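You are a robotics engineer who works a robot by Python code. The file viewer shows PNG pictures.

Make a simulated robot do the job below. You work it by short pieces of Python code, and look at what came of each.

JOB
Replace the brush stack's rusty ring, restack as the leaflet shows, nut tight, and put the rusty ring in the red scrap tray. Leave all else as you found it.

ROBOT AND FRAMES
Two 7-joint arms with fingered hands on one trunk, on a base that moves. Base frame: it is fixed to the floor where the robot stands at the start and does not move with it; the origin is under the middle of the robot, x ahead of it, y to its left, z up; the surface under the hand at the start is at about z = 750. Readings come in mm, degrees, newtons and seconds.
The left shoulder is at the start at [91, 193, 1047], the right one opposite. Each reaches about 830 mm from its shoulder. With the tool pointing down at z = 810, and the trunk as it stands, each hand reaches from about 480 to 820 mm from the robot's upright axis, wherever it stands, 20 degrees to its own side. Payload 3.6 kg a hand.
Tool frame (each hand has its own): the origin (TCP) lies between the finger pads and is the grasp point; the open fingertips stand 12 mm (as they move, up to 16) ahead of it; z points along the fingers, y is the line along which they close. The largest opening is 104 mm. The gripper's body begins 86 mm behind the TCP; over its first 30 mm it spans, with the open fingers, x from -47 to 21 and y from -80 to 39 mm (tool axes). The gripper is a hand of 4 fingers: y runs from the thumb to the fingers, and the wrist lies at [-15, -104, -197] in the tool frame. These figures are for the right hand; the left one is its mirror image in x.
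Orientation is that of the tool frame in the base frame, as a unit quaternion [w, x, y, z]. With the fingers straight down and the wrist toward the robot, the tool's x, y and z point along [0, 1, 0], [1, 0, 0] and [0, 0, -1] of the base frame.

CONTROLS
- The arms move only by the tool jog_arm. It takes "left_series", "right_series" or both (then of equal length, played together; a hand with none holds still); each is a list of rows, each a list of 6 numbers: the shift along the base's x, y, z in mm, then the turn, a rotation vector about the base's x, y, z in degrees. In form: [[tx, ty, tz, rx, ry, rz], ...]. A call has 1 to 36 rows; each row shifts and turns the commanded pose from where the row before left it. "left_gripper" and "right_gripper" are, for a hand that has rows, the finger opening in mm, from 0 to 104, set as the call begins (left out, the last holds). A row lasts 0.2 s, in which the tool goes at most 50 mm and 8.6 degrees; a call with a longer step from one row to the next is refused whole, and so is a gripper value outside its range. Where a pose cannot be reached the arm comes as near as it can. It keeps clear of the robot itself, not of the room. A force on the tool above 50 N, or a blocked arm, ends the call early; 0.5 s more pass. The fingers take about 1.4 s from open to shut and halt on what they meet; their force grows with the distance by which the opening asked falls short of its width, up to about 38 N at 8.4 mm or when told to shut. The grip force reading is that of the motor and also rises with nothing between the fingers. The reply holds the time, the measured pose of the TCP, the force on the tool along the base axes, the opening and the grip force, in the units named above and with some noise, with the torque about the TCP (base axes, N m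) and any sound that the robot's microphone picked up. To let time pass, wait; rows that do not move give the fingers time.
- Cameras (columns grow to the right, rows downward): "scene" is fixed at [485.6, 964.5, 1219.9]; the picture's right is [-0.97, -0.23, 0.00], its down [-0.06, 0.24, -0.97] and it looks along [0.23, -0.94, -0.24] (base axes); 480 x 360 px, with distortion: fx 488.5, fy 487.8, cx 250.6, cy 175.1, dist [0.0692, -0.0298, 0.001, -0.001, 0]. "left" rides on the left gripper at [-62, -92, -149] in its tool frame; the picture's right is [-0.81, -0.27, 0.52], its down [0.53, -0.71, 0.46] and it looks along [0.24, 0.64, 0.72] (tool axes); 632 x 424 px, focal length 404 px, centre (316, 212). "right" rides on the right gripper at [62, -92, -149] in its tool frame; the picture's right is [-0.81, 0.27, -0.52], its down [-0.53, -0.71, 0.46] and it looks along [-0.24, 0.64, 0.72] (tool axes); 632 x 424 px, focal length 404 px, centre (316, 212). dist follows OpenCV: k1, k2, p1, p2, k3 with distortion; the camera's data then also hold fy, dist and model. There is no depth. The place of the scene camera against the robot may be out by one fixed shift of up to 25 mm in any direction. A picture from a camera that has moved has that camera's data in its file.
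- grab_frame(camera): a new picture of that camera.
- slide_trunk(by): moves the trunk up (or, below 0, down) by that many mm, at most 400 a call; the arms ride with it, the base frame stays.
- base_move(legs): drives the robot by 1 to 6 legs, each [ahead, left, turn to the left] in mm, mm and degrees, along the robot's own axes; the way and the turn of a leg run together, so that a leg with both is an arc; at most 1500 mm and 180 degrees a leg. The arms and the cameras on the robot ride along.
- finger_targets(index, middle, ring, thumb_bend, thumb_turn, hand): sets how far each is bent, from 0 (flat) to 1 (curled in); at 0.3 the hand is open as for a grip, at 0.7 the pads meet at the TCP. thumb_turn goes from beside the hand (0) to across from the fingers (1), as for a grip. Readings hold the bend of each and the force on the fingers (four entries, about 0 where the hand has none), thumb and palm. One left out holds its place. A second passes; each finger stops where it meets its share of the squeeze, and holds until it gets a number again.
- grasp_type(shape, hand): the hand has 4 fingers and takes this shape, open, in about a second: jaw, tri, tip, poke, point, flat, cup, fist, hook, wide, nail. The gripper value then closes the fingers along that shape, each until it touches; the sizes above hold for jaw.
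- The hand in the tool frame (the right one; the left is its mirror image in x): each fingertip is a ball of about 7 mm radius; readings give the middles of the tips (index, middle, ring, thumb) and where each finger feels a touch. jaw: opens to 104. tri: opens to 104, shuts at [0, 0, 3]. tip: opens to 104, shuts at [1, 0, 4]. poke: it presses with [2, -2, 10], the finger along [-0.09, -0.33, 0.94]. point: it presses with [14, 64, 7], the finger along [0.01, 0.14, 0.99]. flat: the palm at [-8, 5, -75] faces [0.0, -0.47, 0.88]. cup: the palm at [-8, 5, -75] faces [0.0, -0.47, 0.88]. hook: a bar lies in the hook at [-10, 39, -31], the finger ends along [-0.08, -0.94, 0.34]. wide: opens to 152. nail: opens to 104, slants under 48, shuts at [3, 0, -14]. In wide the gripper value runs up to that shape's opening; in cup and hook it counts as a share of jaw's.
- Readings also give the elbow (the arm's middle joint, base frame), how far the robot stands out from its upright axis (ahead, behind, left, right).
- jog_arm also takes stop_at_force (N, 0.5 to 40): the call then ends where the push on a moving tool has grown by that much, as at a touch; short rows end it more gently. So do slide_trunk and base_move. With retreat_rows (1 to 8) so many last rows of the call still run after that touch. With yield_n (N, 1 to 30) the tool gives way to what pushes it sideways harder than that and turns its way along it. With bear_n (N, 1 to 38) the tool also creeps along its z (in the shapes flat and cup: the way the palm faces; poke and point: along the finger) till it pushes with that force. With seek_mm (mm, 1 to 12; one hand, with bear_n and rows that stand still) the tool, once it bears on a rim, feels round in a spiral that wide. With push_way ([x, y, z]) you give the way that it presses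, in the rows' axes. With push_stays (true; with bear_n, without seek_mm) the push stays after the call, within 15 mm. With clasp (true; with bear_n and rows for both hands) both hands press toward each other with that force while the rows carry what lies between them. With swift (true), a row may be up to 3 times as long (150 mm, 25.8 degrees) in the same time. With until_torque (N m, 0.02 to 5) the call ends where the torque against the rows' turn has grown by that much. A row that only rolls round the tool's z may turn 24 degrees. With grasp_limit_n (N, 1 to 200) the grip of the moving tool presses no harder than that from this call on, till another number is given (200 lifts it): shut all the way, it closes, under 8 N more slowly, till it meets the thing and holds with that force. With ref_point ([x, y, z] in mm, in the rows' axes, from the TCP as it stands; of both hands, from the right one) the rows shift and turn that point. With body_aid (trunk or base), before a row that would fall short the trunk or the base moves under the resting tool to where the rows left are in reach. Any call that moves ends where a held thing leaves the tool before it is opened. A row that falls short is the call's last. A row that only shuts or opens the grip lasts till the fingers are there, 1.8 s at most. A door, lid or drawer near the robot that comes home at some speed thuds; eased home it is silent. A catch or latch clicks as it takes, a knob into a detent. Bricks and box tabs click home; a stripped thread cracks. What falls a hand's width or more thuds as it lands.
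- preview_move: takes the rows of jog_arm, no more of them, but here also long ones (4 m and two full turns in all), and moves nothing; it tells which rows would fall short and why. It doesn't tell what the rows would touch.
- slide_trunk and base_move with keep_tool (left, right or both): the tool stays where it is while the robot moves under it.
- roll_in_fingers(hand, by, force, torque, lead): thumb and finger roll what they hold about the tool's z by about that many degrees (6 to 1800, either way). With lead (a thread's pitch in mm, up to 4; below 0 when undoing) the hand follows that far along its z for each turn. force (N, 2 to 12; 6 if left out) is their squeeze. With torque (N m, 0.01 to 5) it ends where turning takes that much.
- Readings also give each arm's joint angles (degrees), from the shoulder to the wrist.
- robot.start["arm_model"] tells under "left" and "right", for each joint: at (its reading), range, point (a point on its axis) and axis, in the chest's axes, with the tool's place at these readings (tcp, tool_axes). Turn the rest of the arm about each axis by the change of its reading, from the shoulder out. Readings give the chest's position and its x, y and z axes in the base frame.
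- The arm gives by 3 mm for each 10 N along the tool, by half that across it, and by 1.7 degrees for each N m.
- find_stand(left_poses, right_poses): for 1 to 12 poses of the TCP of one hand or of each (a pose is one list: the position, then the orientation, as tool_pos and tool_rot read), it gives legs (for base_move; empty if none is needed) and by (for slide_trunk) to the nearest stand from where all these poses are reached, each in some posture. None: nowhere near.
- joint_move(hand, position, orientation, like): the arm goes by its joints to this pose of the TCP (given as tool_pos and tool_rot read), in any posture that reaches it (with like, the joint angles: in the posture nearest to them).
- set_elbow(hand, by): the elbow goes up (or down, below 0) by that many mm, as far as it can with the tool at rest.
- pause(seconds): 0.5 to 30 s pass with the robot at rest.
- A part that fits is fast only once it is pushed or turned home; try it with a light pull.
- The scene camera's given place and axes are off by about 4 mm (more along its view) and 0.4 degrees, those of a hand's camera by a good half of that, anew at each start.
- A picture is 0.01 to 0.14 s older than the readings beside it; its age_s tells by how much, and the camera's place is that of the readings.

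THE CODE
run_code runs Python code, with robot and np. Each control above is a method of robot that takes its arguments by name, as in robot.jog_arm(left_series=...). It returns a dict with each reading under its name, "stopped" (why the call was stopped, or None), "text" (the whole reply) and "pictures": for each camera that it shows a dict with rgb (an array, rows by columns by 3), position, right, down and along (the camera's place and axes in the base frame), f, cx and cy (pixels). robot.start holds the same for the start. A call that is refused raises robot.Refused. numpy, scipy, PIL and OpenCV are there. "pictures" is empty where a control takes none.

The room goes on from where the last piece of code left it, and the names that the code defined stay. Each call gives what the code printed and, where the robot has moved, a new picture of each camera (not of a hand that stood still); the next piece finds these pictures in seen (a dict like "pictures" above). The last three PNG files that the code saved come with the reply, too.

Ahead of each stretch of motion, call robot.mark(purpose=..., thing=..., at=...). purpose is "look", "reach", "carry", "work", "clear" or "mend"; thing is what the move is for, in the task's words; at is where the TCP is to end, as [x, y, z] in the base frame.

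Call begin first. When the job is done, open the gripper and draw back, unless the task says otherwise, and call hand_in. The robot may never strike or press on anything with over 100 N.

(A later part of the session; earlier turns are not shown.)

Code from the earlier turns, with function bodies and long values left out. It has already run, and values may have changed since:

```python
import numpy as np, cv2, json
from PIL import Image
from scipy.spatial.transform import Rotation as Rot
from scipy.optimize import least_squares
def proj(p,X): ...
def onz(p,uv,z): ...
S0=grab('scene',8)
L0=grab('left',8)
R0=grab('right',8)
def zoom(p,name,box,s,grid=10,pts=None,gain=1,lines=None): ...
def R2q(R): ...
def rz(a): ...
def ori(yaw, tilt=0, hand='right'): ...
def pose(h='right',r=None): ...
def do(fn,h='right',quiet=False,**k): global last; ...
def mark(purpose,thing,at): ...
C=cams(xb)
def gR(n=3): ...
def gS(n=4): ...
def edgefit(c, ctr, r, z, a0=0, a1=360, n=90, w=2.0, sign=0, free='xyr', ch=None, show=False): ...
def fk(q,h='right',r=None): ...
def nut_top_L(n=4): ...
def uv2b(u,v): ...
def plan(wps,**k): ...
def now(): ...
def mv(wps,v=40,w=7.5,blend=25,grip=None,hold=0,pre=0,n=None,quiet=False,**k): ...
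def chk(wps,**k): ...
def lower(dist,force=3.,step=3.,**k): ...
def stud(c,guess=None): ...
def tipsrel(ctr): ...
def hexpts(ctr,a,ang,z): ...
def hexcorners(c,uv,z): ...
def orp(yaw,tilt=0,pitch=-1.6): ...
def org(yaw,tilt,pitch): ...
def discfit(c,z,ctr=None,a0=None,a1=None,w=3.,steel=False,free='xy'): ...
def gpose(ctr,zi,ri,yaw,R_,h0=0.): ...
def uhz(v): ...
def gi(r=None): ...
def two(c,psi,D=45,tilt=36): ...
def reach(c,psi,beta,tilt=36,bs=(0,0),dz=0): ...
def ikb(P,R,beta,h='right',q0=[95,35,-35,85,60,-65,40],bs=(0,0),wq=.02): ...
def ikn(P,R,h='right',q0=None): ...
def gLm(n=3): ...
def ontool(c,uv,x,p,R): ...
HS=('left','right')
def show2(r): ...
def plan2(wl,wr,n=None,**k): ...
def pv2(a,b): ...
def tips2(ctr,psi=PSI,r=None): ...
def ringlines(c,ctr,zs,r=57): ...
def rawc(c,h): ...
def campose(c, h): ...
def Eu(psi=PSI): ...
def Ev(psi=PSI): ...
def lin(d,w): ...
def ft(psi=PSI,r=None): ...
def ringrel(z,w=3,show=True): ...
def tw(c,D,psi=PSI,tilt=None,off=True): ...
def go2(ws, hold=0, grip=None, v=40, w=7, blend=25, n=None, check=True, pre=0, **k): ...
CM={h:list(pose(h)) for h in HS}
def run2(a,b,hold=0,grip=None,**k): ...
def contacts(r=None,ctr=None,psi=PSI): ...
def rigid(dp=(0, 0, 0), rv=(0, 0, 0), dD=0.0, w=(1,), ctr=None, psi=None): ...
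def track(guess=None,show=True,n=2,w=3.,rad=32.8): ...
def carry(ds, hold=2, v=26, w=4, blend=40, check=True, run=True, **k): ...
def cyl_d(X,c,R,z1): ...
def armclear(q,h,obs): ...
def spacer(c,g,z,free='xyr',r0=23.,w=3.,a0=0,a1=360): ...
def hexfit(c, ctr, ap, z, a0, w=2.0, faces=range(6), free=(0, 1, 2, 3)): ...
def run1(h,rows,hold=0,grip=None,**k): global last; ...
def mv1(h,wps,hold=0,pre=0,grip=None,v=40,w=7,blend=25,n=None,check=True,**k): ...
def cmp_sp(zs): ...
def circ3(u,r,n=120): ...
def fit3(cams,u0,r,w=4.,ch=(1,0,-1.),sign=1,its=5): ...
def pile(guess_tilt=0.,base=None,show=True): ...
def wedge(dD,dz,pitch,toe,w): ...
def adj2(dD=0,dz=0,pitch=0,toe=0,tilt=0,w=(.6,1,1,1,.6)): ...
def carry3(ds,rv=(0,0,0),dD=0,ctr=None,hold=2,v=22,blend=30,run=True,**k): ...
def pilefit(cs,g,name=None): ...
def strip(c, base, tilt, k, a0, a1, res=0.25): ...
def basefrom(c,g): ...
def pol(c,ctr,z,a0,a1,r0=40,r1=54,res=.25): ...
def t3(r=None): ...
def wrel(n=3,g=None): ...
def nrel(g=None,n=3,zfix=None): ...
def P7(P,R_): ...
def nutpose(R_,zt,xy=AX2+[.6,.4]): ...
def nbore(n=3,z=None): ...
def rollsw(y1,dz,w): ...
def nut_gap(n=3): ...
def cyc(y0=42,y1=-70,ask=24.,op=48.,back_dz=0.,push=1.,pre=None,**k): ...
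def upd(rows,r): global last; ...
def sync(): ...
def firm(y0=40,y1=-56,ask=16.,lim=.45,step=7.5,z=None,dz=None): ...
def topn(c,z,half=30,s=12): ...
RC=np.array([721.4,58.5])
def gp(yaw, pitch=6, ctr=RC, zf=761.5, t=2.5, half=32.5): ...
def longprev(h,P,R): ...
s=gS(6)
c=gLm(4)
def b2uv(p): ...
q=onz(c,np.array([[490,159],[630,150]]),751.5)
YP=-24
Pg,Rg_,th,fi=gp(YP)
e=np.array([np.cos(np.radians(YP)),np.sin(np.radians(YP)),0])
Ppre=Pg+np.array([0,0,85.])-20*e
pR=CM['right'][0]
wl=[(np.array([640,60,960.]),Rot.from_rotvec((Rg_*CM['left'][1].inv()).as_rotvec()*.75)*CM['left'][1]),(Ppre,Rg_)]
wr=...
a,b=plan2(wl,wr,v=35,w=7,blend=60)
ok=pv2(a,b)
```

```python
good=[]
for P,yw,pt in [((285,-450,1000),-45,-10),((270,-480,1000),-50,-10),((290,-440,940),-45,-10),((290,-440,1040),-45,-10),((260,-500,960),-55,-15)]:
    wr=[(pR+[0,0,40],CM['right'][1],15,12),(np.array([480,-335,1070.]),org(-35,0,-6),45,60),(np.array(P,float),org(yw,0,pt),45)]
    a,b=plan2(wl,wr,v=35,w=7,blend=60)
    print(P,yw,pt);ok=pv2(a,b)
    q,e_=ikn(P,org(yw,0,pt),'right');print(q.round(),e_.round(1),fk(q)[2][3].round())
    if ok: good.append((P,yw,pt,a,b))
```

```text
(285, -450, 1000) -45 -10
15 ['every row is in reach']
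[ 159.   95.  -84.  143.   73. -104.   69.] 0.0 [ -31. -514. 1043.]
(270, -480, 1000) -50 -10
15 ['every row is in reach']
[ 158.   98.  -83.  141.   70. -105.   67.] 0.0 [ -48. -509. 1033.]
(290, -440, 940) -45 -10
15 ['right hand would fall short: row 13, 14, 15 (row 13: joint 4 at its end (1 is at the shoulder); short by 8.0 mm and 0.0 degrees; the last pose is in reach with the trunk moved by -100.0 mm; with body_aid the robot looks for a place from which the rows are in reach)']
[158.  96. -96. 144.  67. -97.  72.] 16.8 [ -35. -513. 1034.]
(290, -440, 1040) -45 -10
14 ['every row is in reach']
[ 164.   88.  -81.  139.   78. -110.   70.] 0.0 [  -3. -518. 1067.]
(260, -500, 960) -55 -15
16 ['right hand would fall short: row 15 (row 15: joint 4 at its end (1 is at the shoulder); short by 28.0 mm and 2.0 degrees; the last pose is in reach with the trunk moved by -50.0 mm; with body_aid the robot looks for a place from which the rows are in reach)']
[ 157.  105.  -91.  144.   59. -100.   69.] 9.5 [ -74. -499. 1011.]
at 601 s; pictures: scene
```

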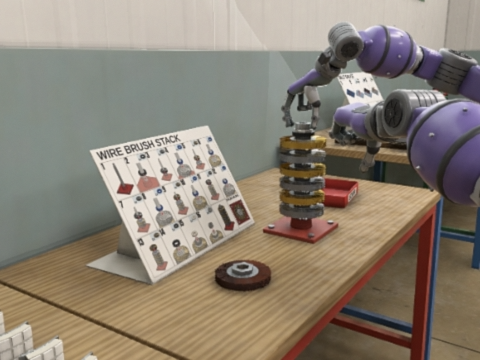

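```python
P,yw,pt,a,b=[g for g in good if g[0]==(290,-440,1040)][0]
mark('reach','rusty ring',Ppre)
r=do('grasp_type',h='left',quiet=True,shape='tri',hand='left')
r=robot.jog_arm(left_series=a,right_series=b,left_gripper=50.,right_gripper=56.)
last=r
for h,rows in (('left',a),('right',b)):
    for w in rows: CM[h]=[CM[h][0]+np.array(w[:3]),Rot.from_rotvec(np.radians(w[3:]))*CM[h][1]]
if r['stopped']:
    for h in HS: CM[h]=list(pose(h,r))
show2(r);print(r['left_fingertips'],r['left_joint angles'],r['right_joint angles'],r['stands out'])
```

```text
t 604.8 stop None
   l pos [734.5, 52.8, 855.5] err [-0.6  0.7  2.2] rot [ 0.  -0.   0.1] F [-0.1, 0.2, 0.5] w 50.0 ff [0.0, 0.0, 0.0, 0.0, 0.1, 0.0]
   r pos [286.3, -443.7, 1038.1] err [-3.7 -3.7 -1.9] rot [ 0.   0.1 -0.1] F [0.0, -0.2, 0.3] w 55.2 ff [0.1, 0.0, 0.0, 0.0, 0.1, 0.1]
[[-9.2, 32.8, 4.5], [9.0, 31.7, 4.1], [24.9, -7.4, -55.6], [0.4, -32.8, 2.6]] [107.9, 33.9, -52.8, 66.9, 57.3, -77.9, 14.1] [154.3, 89.9, -74.5, 139.8, 76.6, -108.0, 69.7] [770.0, 288.0, 423.0, 570.0]
at 605 s; pictures: scene, right, left
```

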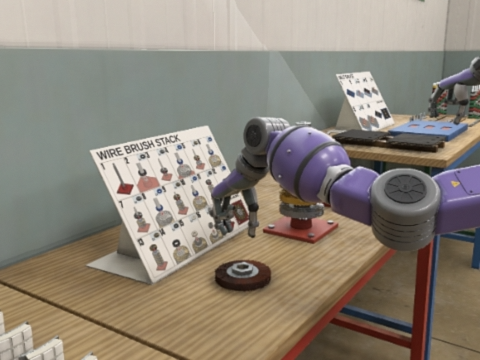

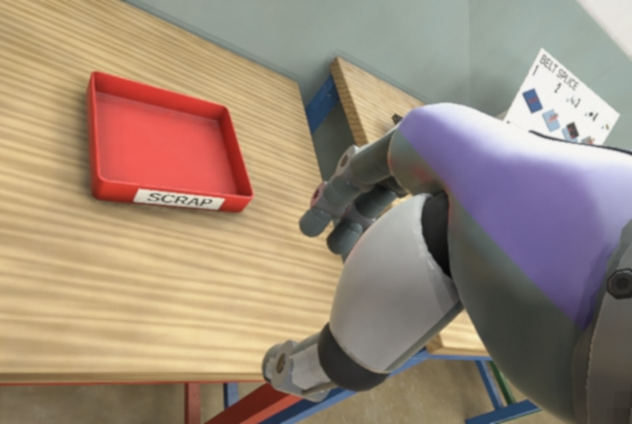

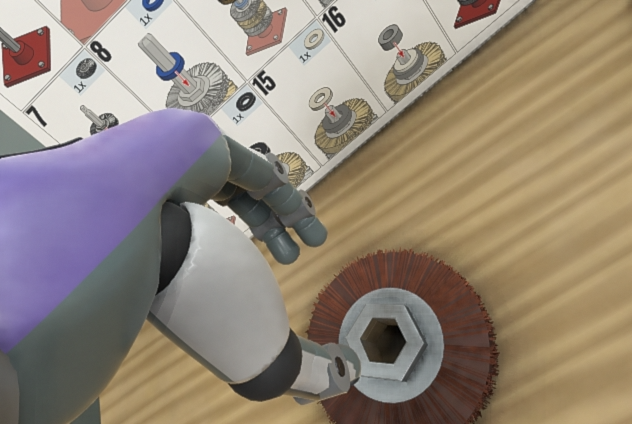

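```python
cL=gLm(6);cR=gR(6)
print(campose(cL,'left')[0],pose('left')[0])
h1,UV1=hexfit(cL,RC,12.25,778.6,6,w=3.5)
h2,UV2=hexfit(cL,h1[:2],20.5,778.6,h1[3],w=2.5)
d1,UV3=edgefit(cL,h1[:2],32,770.5,w=3)
d2,UV4=edgefit(cL,h1[:2],57,769,a0=-130,a1=50,w=3)
print(h1,h2,d1,d2,sep='\n')
zoom(cL,'a.png',(290,235,510,424),4.5,pts=np.vstack([UV1,UV2,UV3,UV4]))
zoom(cR,'b.png',(70,55,270,230),5)
```

```text
[733.419  53.168 854.094] [734.5  52.8 855.5]
[723.515  59.151  12.402   6.683   0.082]
[723.195  58.651  20.514   6.416   0.062]
[723.181  58.994 770.5    32.784   0.066]
[721.806  58.861 769.     57.918   0.304]
at 605 s; pictures: a.png, b.png
```

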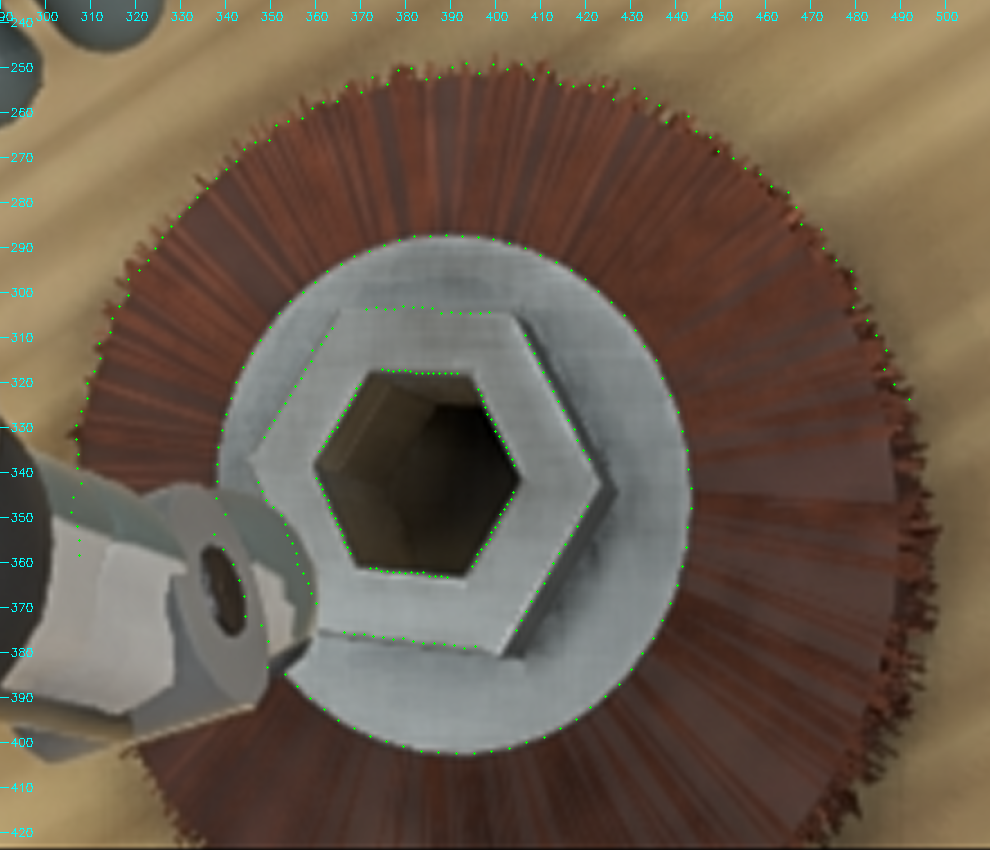

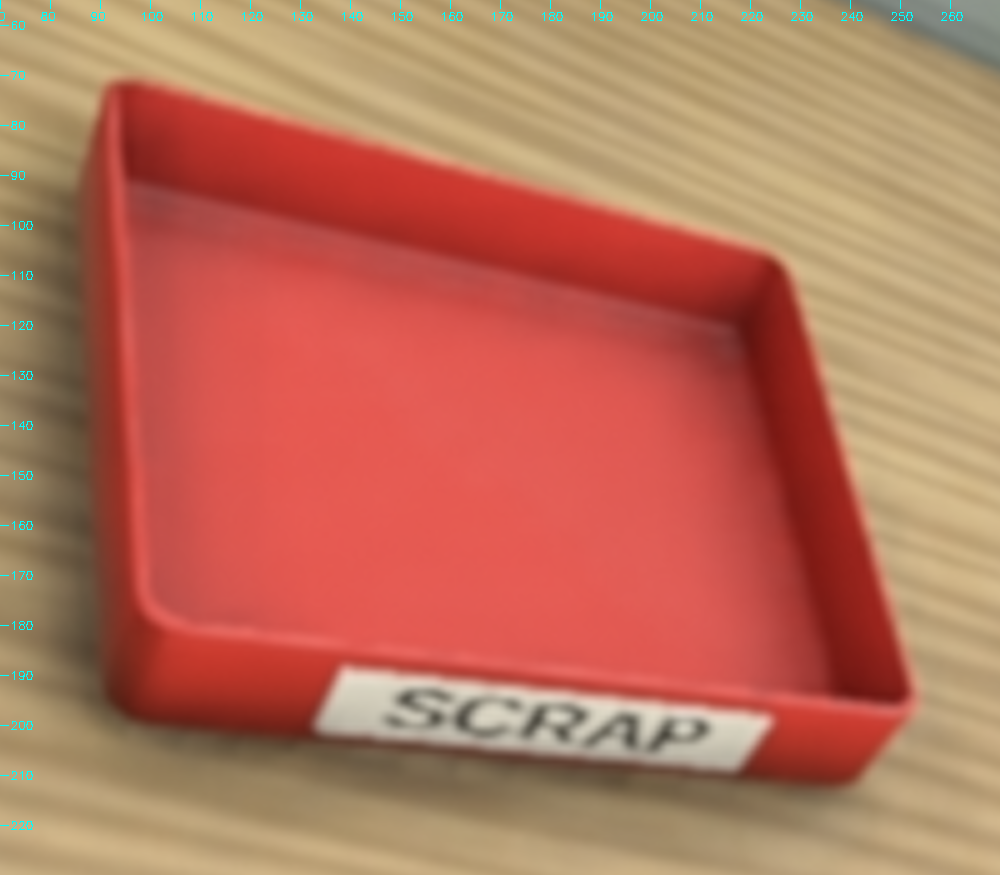

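```python
p_,R_=campose(cL,'left');T=p_+R_.apply(np.array(last['left_fingertips'])[[0,1,3]])
L=[]
for X in T:
    d=X-cL['position'];d/=np.linalg.norm(d);a_=np.cross(d,[0,0,1]);a_/=np.linalg.norm(a_);b_=np.cross(d,a_)
    t=np.linspace(0,2*np.pi,40)[:,None];L.append(proj(cL,X+7*(np.cos(t)*a_+np.sin(t)*b_)))
zoom(cL,'a.png',(240,190,400,410),4.5,lines=L)
q=onz(cR,np.array([[98.8,179.5],[253,196.5],[226.5,106.5],[92.3,70]]),786.);print(q.round(1),q.mean(0),[np.linalg.norm(q[i]-q[(i+1)%4]).round(1) for i in range(4)],np.degrees(np.arctan2(*(q[3]+q[2]-q[0]-q[1])[[1,0]])))
q2=onz(cR,np.array([[95,199.],[241,212.5]]),751.5);print(q2.round(1))
q3=onz(cR,np.array([[95,90.5],[218,120.5]]),754.5);print(q3.round(1))
TRAY=q.mean(0)[:2]
```

```text
[[ 545.7 -468.3  786. ]
 [ 511.9 -662.4  786. ]
 [ 693.4 -696.1  786. ]
 [ 730.1 -503.3  786. ]] [ 620.296 -582.544  786.   ] [np.float64(197.1), np.float64(184.6), np.float64(196.3), np.float64(187.7)] -10.635274010175062
[[ 544.  -471.1  751.5]
 [ 508.5 -658.8  751.5]]
[[ 726.8 -512.3  754.5]
 [ 692.3 -694.4  754.5]]
at 605 s; pictures: a.png
```

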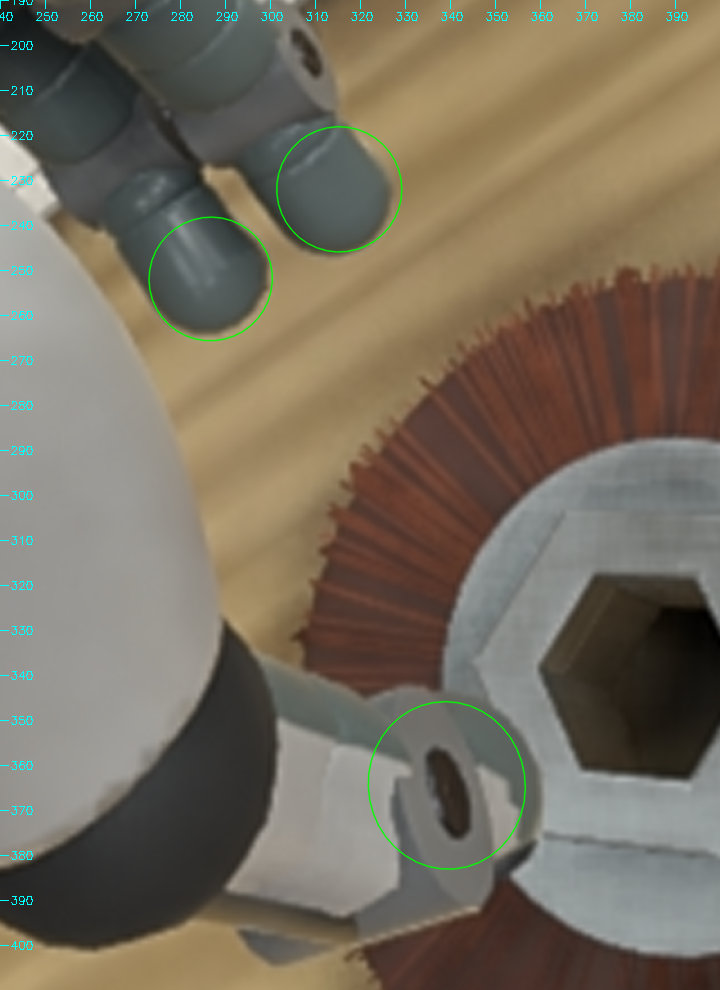

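```python
RC=np.array([723.3,58.9]);YP=-23.5
TH=np.array([0.4,-32.8,2.6]);FI=np.array([-0.1,32.25,4.3])
def gp(yaw,pitch=4,ctr=RC,zf=761.5,t=2.7):
    R=org(yaw,0,pitch);e=np.array([np.cos(np.radians(yaw)),np.sin(np.radians(yaw))])
    P=np.r_[ctr+t*e-R.apply(TH)[:2],zf-R.apply(FI)[2]]
    return P,R,P+R.apply(TH),P+R.apply(FI)
Pg,Rg_,th,fi=gp(YP);print(Pg,th,fi)
err=campose(cL,'left')[0]-CM['left'][0];print(err)
mark('reach','rusty ring',Pg)
Ph=Pg+[0,0,25]-err*.7
r=mv1('left',[(Ph+[0,0,14],Rg_,22,12),(Ph,Rg_,10)],hold=1)
cL=gLm(5);p_,R_=campose(cL,'left');print('tcp',p_.round(1),'want',(Pg+[0,0,25]).round(1),'roterr',(R_*Rg_.inv()).as_rotvec(degrees=True).round(2))
T=p_+R_.apply(np.array(last['left_fingertips'])[[0,1,3]]);print(T.round(1))
d1,UV3=edgefit(cL,RC,32.8,770.5,a0=-170,a1=-10,w=2.5,free='xy');print(d1)
zoom(cL,'a.png',(240,190,520,424),3.6,pts=UV3)
```

```text
[755.789  44.337 768.039] [725.776  57.823 767.734] [784.977  31.537 761.5  ]
[-1.686  1.098  0.815]
t 606.3 stop None
   l pos [757.4, 43.5, 793.9] err [ 0.4 -0.1  1.4] rot [ 0.4 -0.   0.3] F [0.0, -0.6, -0.2] w 50.0 ff [0.0, 0.0, 0.0, 0.2, 0.0, 0.0]
   r pos [286.8, -443.6, 1038.4] err [-3.2 -3.6 -1.6] rot [ 0.1  0.2 -0.1] F [0.7, -0.3, -0.6] w 55.2 ff [0.1, 0.0, 0.0, 0.1, 0.0, 0.1]
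tcp [755.1  44.6 794.3] want [755.8  44.3 793. ] roterr [ 0.45 -0.05  0.31]
[[781.2  23.4 787.4]
 [787.4  40.5 788. ]
 [725.   57.9 794.1]]
[723.46   59.243 770.5    32.8     0.448]
at 606 s; pictures: scene, left, a.png
```

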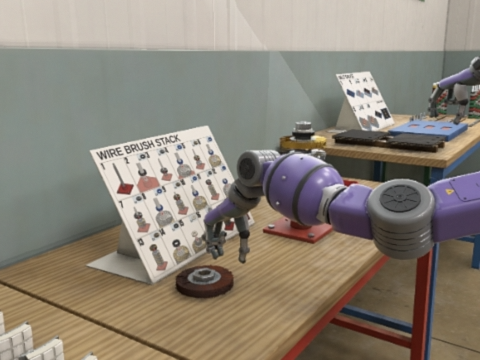

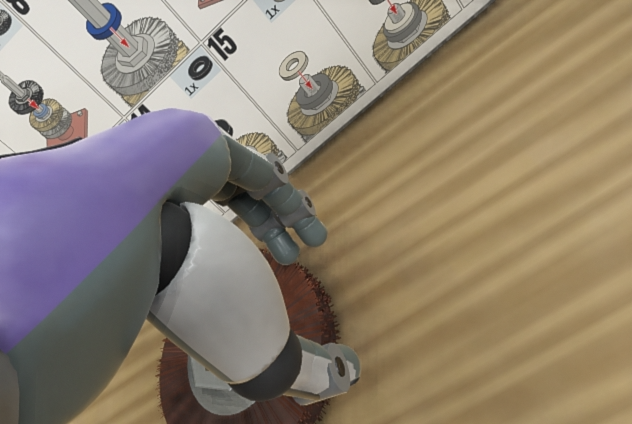

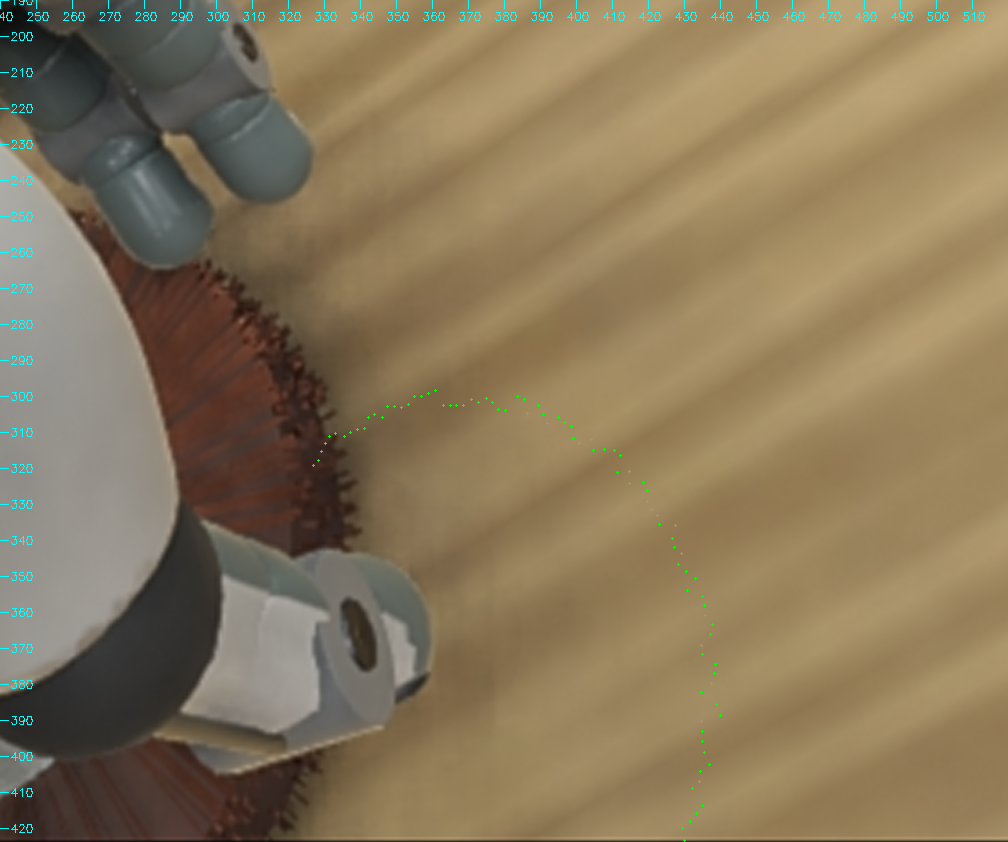

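```python
print(last['text'])
s2=gS(8)
zoom(s2,'a.png',(150,220,290,320),7)
d=np.abs(s2['rgb'].astype(float)-s['rgb'].astype(float)).mean(2)
Image.fromarray(np.clip(d*6,0,255).astype(np.uint8)).resize((960,720)).save('b.png')
q=onz(s2,np.array([[204.5,272.]]),778.6);print(q, onz(s,np.array([[242.2,266.4]]),778.6))
cL=gLm(6)
zoom(cL,'c.png',(130,230,380,424),4,gain=1.5)
```

```text
clock: 606.3
left_tool_pos: [757.4, 43.5, 793.9]
left_tool_rot: [-0.032, 0.834, 0.55, -0.017]
left_force: [0.0, -0.6, -0.2]
left_ft_torque: [0.02, 0.02, 0.0]
left_grip_width: 50.0
left_gripper_force: 0.0
left_shape: tri
left_bend: [0.5, 0.51, 0.95, 0.51, 1.0]
left_finger forces: [0.0, 0.0, 0.0, 0.2, 0.0, 0.0]
left_fingertips: [[-9.2, 32.8, 4.5], [9.0, 31.7, 4.1], [24.9, -7.4, -55.6], [0.4, -32.8, 2.6]]
left_joint angles: [105.1, 30.6, -56.0, 59.0, 55.6, -67.6, 12.2]
left_elbow: [427.0, 233.7, 961.5]
right_tool_pos: [286.8, -443.6, 1038.4]
right_tool_rot: [0.079, 0.921, 0.381, 0.032]
right_force: [0.7, -0.3, -0.6]
right_ft_torque: [-0.06, -0.01, -0.01]
right_grip_width: 55.2
right_gripper_force: 0.1
right_shape: tri
right_bend: [0.48, 0.49, 0.95, 0.49, 1.0]
right_finger forces: [0.1, 0.0, 0.0, 0.1, 0.0, 0.1]
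right_fingertips: [[8.4, 34.6, 3.2], [-7.9, 34.7, 4.3], [-25.8, -6.9, -56.3], [0.3, -35.5, 3.0]]
right_joint angles: [154.6, 89.5, -74.2, 139.4, 76.9, -108.4, 69.6]
right_elbow: [-12.2, -517.4, 1067.9]
left joints allow a turn about the tool's z of: [30.0, -70.0]
trunk travel left (down, up): [-275.0, 261.0]
robot x, y, heading: [1.0, 3.2, -14.1]
stands out: [794.0, 288.0, 405.0, 570.0]
chest position: [72.0, -18.2, 1056.9]
chest axes: [[0.7894, -0.197, -0.5813], [0.2422, 0.9702, 0.0001], [0.564, -0.1409, 0.8137]]
[[788.781 102.19  778.6  ]] [[721.112  59.54  778.6  ]]
at 606 s; pictures: a.png, b.png, c.png
```

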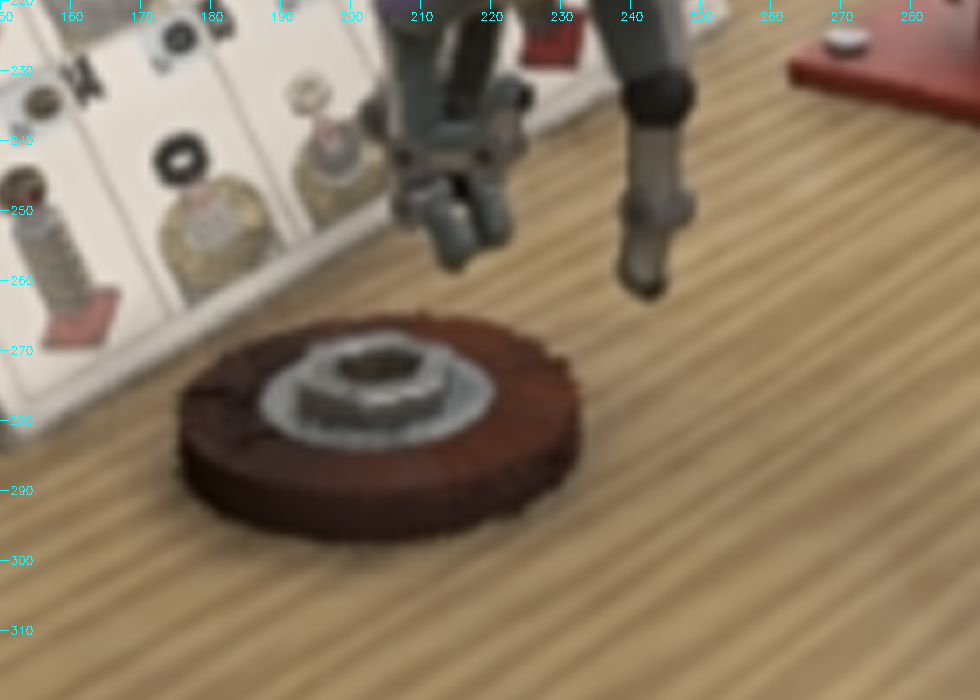

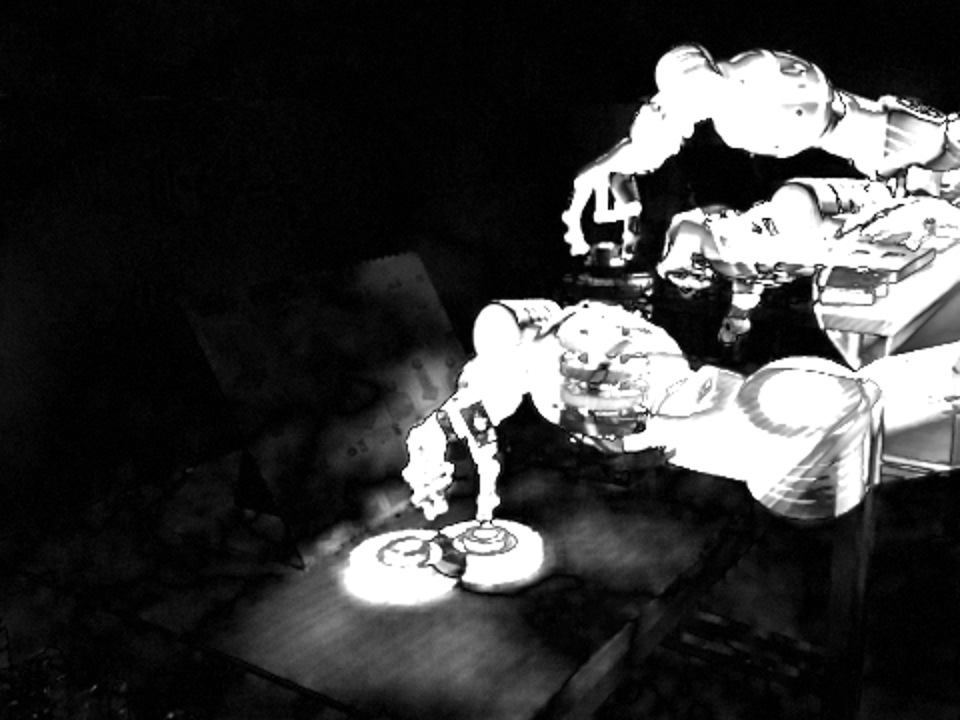

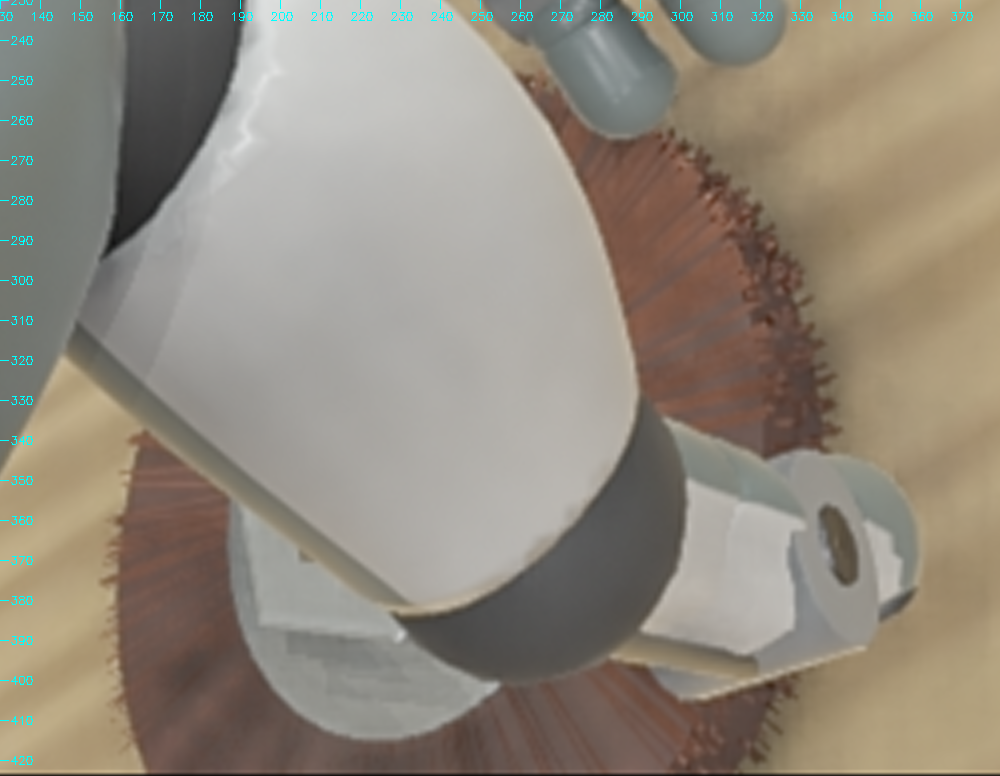

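```python
pts_=np.array([[187.5,358],[187.5,372],[190,386],[196,398],[206,409],[222,414.5],[238,412],[250,405]])
q=onz(cL,pts_,770.5)[:,:2]
s_=least_squares(lambda c_:np.hypot(*(q-c_).T)-32.8,[790,102]);print(s_.x,s_.fun.round(2))
an=np.degrees(np.arctan2(*(q-s_.x).T[::-1]));print(an.round())
an=np.unwrap(np.radians(an));an=np.degrees(an)
d1,UV3=edgefit(cL,s_.x,32.8,770.5,a0=an[1],a1=an[-1],w=2,free='xy');print(d1)
e1=onz(cL,np.array([[195,386.],[229,389],[194,366]]),778.6)[:,:2];print(e1,np.degrees(np.arctan2(*(e1[1]-e1[0])[::-1])),np.degrees(np.arctan2(*(e1[0]-d1[:2])[::-1])),np.hypot(*(e1[0]-d1[:2])),np.degrees(np.arctan2(*(e1[1]-d1[:2])[::-1])),np.hypot(*(e1[1]-d1[:2])))
RC=d1[:2].copy()
for y in (-60,-45,-30,-15,0,15):
    P,R,_,_=gp(y,ctr=RC)
    print(y,P.round(0),longprev('left',P,R).split('\n')[0])
    print('   ',robot.find_stand(left_poses=[list(map(float,P))+list(map(float,R2q(R)))])['text'].replace('\n',' '))
# leaflet plane from the left camera: bottom edge
print(onz(cL,np.array([[290,172.],[400,72],[490,0]]),751.5).round(1))
```

```text
[790.994 102.966] [-0.21 -0.07  0.21 -0.02  0.12 -0.03 -0.03 -0.13]
[ 51.  65.  79.  94. 111. 132. 150. 164.]
[791.037 103.2   770.5    32.8     0.05 ]
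[[788.145 127.403]
 [769.92  112.091]
 [797.189 122.163]] -139.9622171888353 96.81394115661979 24.375642120062285 157.1667202294217 22.911808971429327
-60 [808.  72. 768.] left hand would fall short: row 1 (row 1: the arm is stretched; short by 25.0 mm and 14.0 degrees; the last pose is in reach with the trunk moved by -200.0 mm; with body_aid the robot looks for a place from which the rows are in reach)
    legs: [[150.0, 75.0, 0.0]] by: 0.0
-45 [816.  78. 768.] left hand would fall short: row 1 (row 1: the arm is stretched; short by 25.0 mm and 7.0 degrees; the last pose is in reach with the trunk moved by -100.0 mm; with body_aid the robot looks for a place from which the rows are in reach)
    legs: [[150.0, 75.0, 0.0]] by: 0.0
-30 [822.  85. 768.] left hand would fall short: row 1 (row 1: the arm is stretched; short by 19.0 mm and 2.0 degrees; the last pose is in reach with the trunk moved by -100.0 mm; with body_aid the robot looks for a place from which the rows are in reach)
    legs: [[150.0, 0.0, 0.0]] by: 0.0
-15 [825.  94. 768.] left hand would fall short: row 1 (row 1: the arm is stretched; short by 12.0 mm and 1.0 degrees; the last pose is in reach with the trunk moved by -50.0 mm; with body_aid the robot looks for a place from which the rows are in reach)
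    legs: [[150.0, 0.0, 0.0]] by: 0.0
0 [827. 103. 768.] left hand would fall short: row 1 (row 1: the arm is stretched; short by 6.0 mm and 1.0 degrees; the last pose is in reach with the trunk moved by -50.0 mm; with body_aid the robot looks for a place from which the rows are in reach)
    legs: [[150.0, 0.0, 0.0]] by: 0.0
15 [826. 112. 768.] left hand would fall short: row 1 (row 1: the arm is stretched; short by 4.0 mm and 1.0 degrees; the last pose is in reach with the trunk moved by -50.0 mm; with body_aid the robot looks for a place from which the rows are in reach)
    legs: [[150.0, 0.0, 0.0]] by: 0.0
[[ 859.4    4.1  751.5]
 [ 835.8  -91.8  751.5]
 [ 813.3 -156.1  751.5]]
at 606 s; pictures: scene
```

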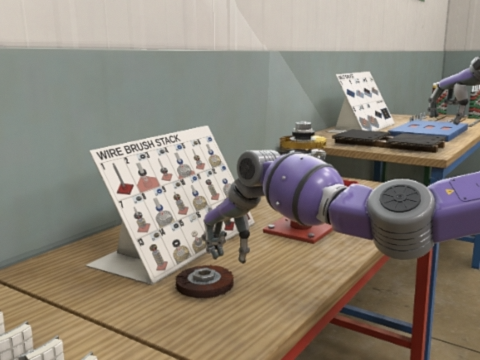

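```python
YP=-23.
U=np.array([.939,-.344,0]);V=np.array([.344,.939,0])
def chain(h,poses):
    p0,R0=CM[h];rows=[]
    for P,R in poses:
        rows.append(list(map(float,np.r_[P-p0,(R*R0.inv()).as_rotvec(degrees=True)])));p0,R0=P,R
    return robot.preview_move(**{h+'_series':rows})['text'].split('\n')[0]
Pg,Rg_,th,fi=gp(YP,ctr=RC)
for fw in (50,80):
    sh=-fw*U
    for vv,yy,dz in ((200,-56,55),(150,-56,55),(250,-56,55),(200,-40,55),(200,-56,90)):
        Pc,Rc_,_,_=gp(yy,ctr=uv2b(497,vv),zf=761.5+dz)
        print(fw,vv,yy,dz,chain('left',[(Pg+sh+[0,0,25],Rg_),(Pg+sh,Rg_),(Pg+sh+[0,0,40],Rg_),(Pc+sh,Rc_)]),ikn(Pc+sh,Rc_,'left')[0].round())
def asif(P,R,bxy,hd):
    # pose as it would be relative to the present base, were the base at bxy, heading hd
    b0=np.array(last['robot x, y, heading']);Q=rz(b0[2]-hd)
    return np.r_[b0[:2],0]+Q.apply(np.array(P,float)-np.r_[bxy,0]),Q*R
TRAY=np.array([617,-579.])
et=np.array([np.cos(np.radians(-56)),np.sin(np.radians(-56))])
Pt,Rt,_,_=gp(-56,ctr=TRAY-9*et,zf=764.5);print(Pt)
for ub,vb,hd in ((50,-340,-35),(80,-340,-35),(80,-300,-40),(80,-340,-28),(100,-340,-35)):
    bxy=uv2b(ub,vb);P,R=asif(Pt,Rt,bxy,hd);q,e_=ikn(P,R,'left')
    st,_=asif([644.5,-260,0],Rt,bxy,hd)
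    print(ub,vb,hd,P.round(),chain('left',[(P+[0,0,60],R),(P,R)]),q.round(),armclear(q,'left',{'stack':(st[:2],60,1040)}))
```

```text
50 200 -56 55 every row is in reach [ 95.  54. -56. 121.  68. -74.  19.]
50 150 -56 55 every row is in reach [ 96.  45. -59. 122.  63. -79.  26.]
50 250 -56 55 every row is in reach [ 93.  61. -55. 119.  74. -70.  11.]
50 200 -40 55 every row is in reach [ 94.  53. -56. 124.  59. -80.  37.]
50 200 -56 90 every row is in reach [ 99.  53. -54. 122.  72. -79.  20.]
80 200 -56 55 every row is in reach [ 94.  58. -57. 128.  68. -74.  23.]
80 150 -56 55 every row is in reach [ 95.  48. -59. 129.  62. -80.  30.]
80 250 -56 55 every row is in reach [ 93.  66. -56. 126.  74. -68.  14.]
80 200 -40 55 every row is in reach [ 92.  56. -56. 131.  59. -81.  41.]
80 200 -56 90 every row is in reach [ 98.  57. -54. 128.  73. -78.  23.]
[ 631.544 -601.277  771.039]
50 -340 -35 [751.   6. 771.] every row is in reach [104.  26. -56.  53.  61. -64.  -2.] ({'stack': {'fore': 88, 'wrist': 157, 'neck': 165, 'palm': 204, 'cam': 242}}, array([431., 208., 955.]), array([685.,  70., 975.]))
80 -340 -35 [721.   6. 771.] every row is in reach [101.  31. -57.  66.  59. -66.   6.] ({'stack': {'fore': 70, 'wrist': 157, 'neck': 165, 'palm': 204, 'cam': 242}}, array([422., 238., 944.]), array([655.,  70., 975.]))
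80 -300 -40 [722.  29. 771.] every row is in reach [100.  34. -56.  69.  57. -67.  11.] ({'stack': {'fore': 56, 'wrist': 157, 'neck': 165, 'palm': 204, 'cam': 242}}, array([417., 254., 943.]), array([651.,  87., 975.]))
80 -340 -28 [716. -82. 771.] every row is in reach [105.  19. -58.  56.  59. -65.   2.] ({'stack': {'fore': 81, 'wrist': 157, 'neck': 165, 'palm': 204, 'cam': 242}}, array([433., 170., 951.]), array([659., -10., 975.]))
100 -340 -35 [701.   5. 771.] every row is in reach [ 99.  34. -57.  74.  58. -67.  11.] ({'stack': {'fore': 58, 'wrist': 157, 'neck': 165, 'palm': 204, 'cam': 242}}, array([415., 254., 939.]), array([635.,  70., 975.]))
at 606 s; pictures: scene
```

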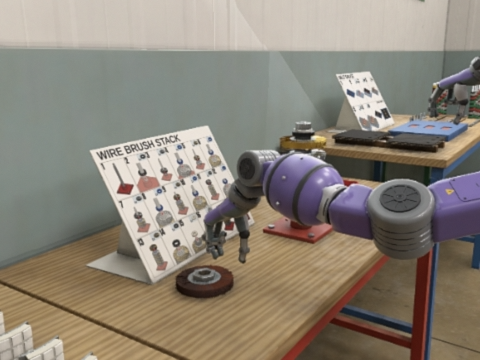

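```python
B0=onz(s2,np.array([[152.3,282.]]),751.5)[0];B1=onz(s2,np.array([[254,222.5]]),751.5)[0];print(B0,B1)
ed=(B0-B1)/np.linalg.norm(B0-B1)
dd=onz(s2,np.array([[90.3,151.]]),751.5)[0]-s2['position']
tt=((B0-s2['position'])@ed)/(dd@ed);TL=s2['position']+tt*dd;print(TL,TL-B0)
nrm=np.cross(ed,TL-B0);nrm/=np.linalg.norm(nrm);nrm*=np.sign(-nrm[0]);print(nrm)
E=onz(cL,np.array([[290,172.],[400,72]]),751.5);print('edge pts off plane',(E-B0)@nrm)
hp=np.array([[x,y,z] for x in(-20,20) for y,z in((42,10),(52,-12),(57,-38),(50,-70),(41,-100))]+[[47,y,z] for y,z in((25,-35),(45,-70),(41,-100))])
for yy in (-23,-53,7):
    P,R,_,_=gp(yy,ctr=RC);print(yy,(((P+R.apply(hp))-B0)@nrm).round())
```

```text
[897.394 115.663 751.5  ] [ 775.739 -282.113  751.5  ]
[1041.333   71.641 1011.09 ] [143.939 -44.022 259.59 ]
[-0.827  0.253  0.502]
edge pts off plane [ 3.181 -1.526]
-23 [22. 23. 30. 51. 72. 19. 20. 27. 47. 68. 51. 49. 66.]
-53 [43. 46. 54. 74. 94. 23. 26. 34. 53. 73. 42. 43. 60.]
7 [19. 20. 28. 48. 69. 33. 34. 42. 62. 83. 76. 76. 92.]
at 606 s; pictures: none, as the robot has not moved
```

```python
mark('mend','rusty ring',Pg+[0,0,25])
r=do('base_move',h='left',quiet=True,legs=[[55.,-5.,0.]],keep_tool='left')
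print(r['text'])
for h in HS: CM[h]=list(pose(h,r))
cL=gLm(5)
d1,UV3=edgefit(cL,RC,32.8,770.5,a0=65,a1=160,w=3,free='xy');print(d1,campose(cL,'left')[0])
```

```text
clock: 608.4
left_tool_pos: [755.9, 43.5, 793.3]
left_tool_rot: [-0.032, 0.834, 0.55, -0.018]
left_force: [-0.3, 0.3, 0.1]
left_ft_torque: [0.02, -0.02, -0.02]
left_grip_width: 50.0
left_gripper_force: 0.2
left_shape: tri
left_bend: [0.5, 0.51, 0.95, 0.51, 1.0]
left_finger forces: [0.0, 0.0, 0.0, 0.0, 0.0, 0.0]
left_fingertips: [[-9.2, 32.8, 4.5], [9.0, 31.7, 4.1], [24.9, -7.4, -55.6], [0.4, -32.8, 2.6]]
left_joint angles: [98.7, 40.8, -54.4, 79.9, 54.6, -71.9, 21.6]
left_elbow: [460.0, 268.8, 946.7]
right_tool_pos: [339.2, -462.1, 1038.2]
right_tool_rot: [0.08, 0.921, 0.38, 0.032]
right_force: [0.9, -0.4, -0.4]
right_ft_torque: [0.0, 0.03, 0.0]
right_grip_width: 55.2
right_gripper_force: 0.2
right_shape: tri
right_bend: [0.48, 0.49, 0.95, 0.49, 1.0]
right_finger forces: [0.1, 0.0, 0.1, 0.0, 0.0, 0.1]
right_fingertips: [[8.4, 34.6, 3.2], [-7.9, 34.7, 4.3], [-25.8, -6.9, -56.3], [0.3, -35.5, 3.0]]
right_joint angles: [154.6, 89.5, -74.2, 139.4, 76.9, -108.4, 69.7]
right_elbow: [40.6, -532.9, 1067.5]
trunk travel left (down, up): [-274.0, 262.0]
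robot x, y, heading: [51.0, -17.6, -14.1]
stands out: [739.0, 288.0, 456.0, 570.0]
chest position: [124.2, -36.8, 1057.5]
chest axes: [[0.789, -0.1981, -0.5815], [0.2435, 0.9699, 0.0], [0.564, -0.1416, 0.8135]]
[791.025 103.193 770.5    32.8     0.066] [755.456  44.035 793.944]
at 608 s; pictures: scene, right
```

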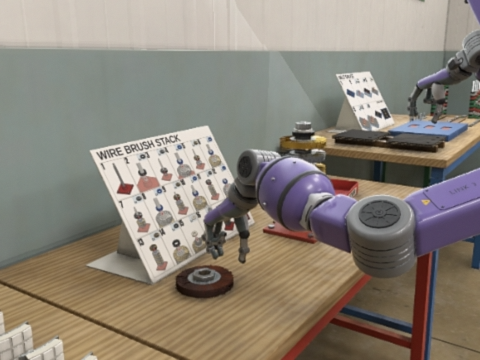

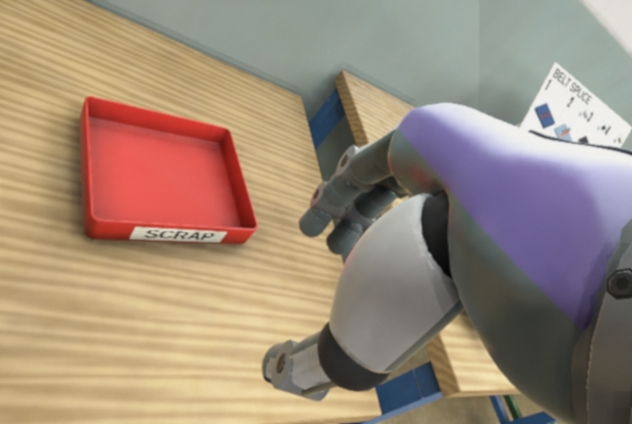

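```python
CM['left']=list(campose(cL,'left'))
RC=np.array([791.1,103.2]);Pg,Rg_,th,fi=gp(YP,ctr=RC);print(Pg,th,fi)
mark('reach','rusty ring',Pg)
Ph=Pg+[0,0,25]
r=mv1('left',[((CM['left'][0]+Ph)/2+[0,0,14],Rg_,20,40),(Ph,Rg_,16)],hold=1)
cL=gLm(5);p_,R_=campose(cL,'left');print('tcp',p_.round(1),'want',Ph.round(1),'roterr',(R_*Rg_.inv()).as_rotvec(degrees=True).round(2))
T=p_+R_.apply(np.array(last['left_fingertips'])[[0,1,3]]);print(T.round(1))
d1,UV3=edgefit(cL,RC,32.8,770.5,a0=-170,a1=-10,w=2.5,free='xy');print(d1)
h2,UV2=hexfit(cL,RC,20.5,778.6,6.6,w=2.,faces=(3,4,5),free=(0,1));print(h2)
zoom(cL,'a.png',(240,190,520,424),3.6,pts=np.vstack([UV2,UV3]))
```

```text
[823.715  88.921 768.039] [793.585 102.145 767.734] [853.014  76.376 761.5  ]
t 610.0 stop None
   l pos [825.4, 88.5, 794.5] err [ 1.7 -0.4  1.5] rot [-0.2 -0.1  0.2] F [0.1, 1.0, 0.2] w 50.0 ff [0.0, 0.1, 0.1, 0.0, 0.1, 0.1]
   r pos [339.1, -462.1, 1038.3] err [-0.1  0.   0.1] rot [0. 0. 0.] F [-0.6, 0.3, 0.2] w 55.2 ff [0.0, 0.0, 0.0, 0.0, 0.0, 0.0]
tcp [824.8  90.6 794.4] want [823.7  88.9 793. ] roterr [-0.18 -0.03  0.24]
[[851.2  69.6 787.7]
 [857.2  86.8 788.2]
 [794.7 103.7 794.1]]
[792.447 104.956 770.5    32.8     0.055]
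[792.52  104.56   20.5     6.6     0.111]
at 610 s; pictures: scene, left, a.png
```

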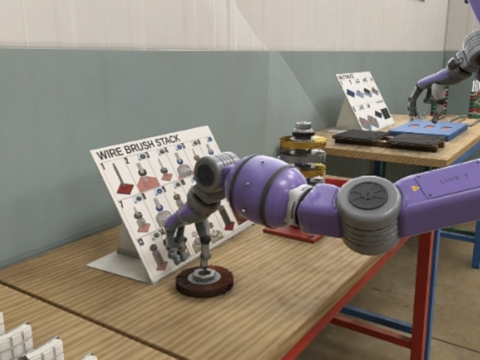

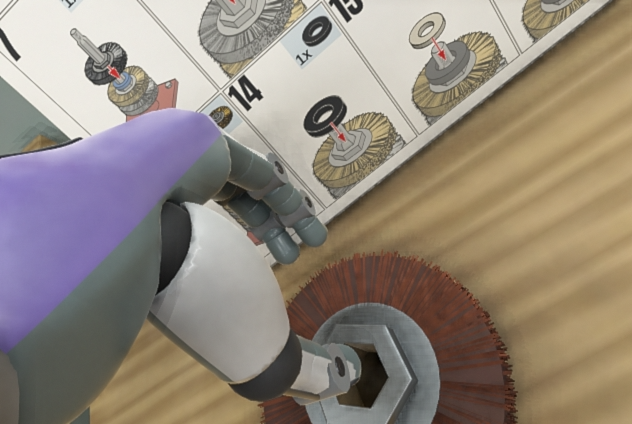

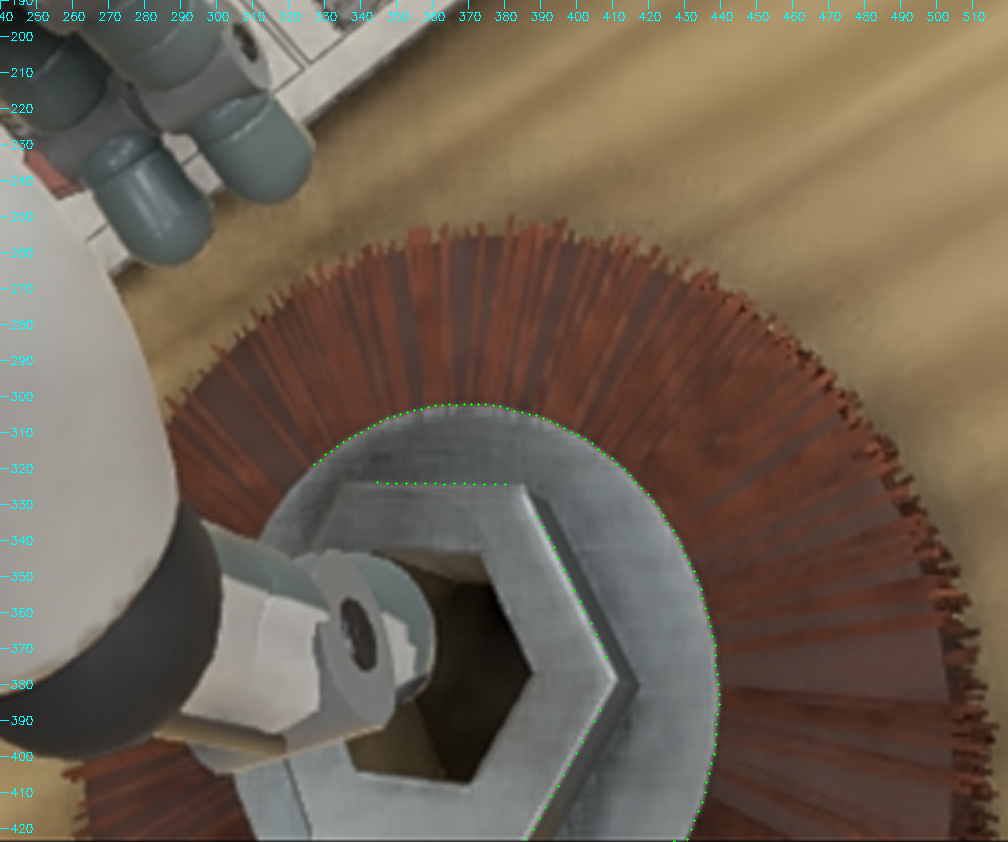

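```python
RC=np.array([792.5,104.7]);Pg,Rg_,th,fi=gp(YP,ctr=RC)
d=Pg-p_;print(d)
rows=[[d[0]/2,d[1]/2,d[2]/7,0,0,0]]*2+[[0,0,d[2]/7,0,0,0]]*5
rows=[[float(v) for v in w] for w in rows]
r=run1('left',rows,hold=1,stop_at_force=4.)
cL=gLm(4);p_,R_=campose(cL,'left');T=p_+R_.apply(np.array(last['left_fingertips'])[[0,1,3]]);print(p_.round(1),T.round(1),r.get('left_touch'))
d1,UV3=edgefit(cL,RC,32.8,770.5,a0=-170,a1=-10,w=2.5,free='xy');print(d1)
zoom(cL,'a.png',(240,190,520,424),3.6,pts=UV3)
```

```text
[  0.277  -0.178 -26.392]
t 611.8 stop None
   l pos [825.8, 88.8, 766.3] err [ 1.8  0.1 -0.3] rot [-0.1  0.   0.1] F [0.3, 0.0, 0.8] w 50.0 ff [0.1, 0.0, 0.0, 0.0, 0.0, 0.0]
   r pos [339.1, -462.1, 1038.3] err [-0.1  0.   0.1] rot [0. 0. 0.] F [-0.1, 0.0, -0.2] w 55.2 ff [0.0, 0.1, 0.0, 0.0, 0.1, 0.0]
[825.7  89.2 766.4] [[852.   68.1 759.7]
 [858.1  85.3 760.1]
 [795.5 102.3 766.1]] None
[792.757 103.438 770.5    32.8     0.06 ]
at 612 s; pictures: scene, left, a.png
```

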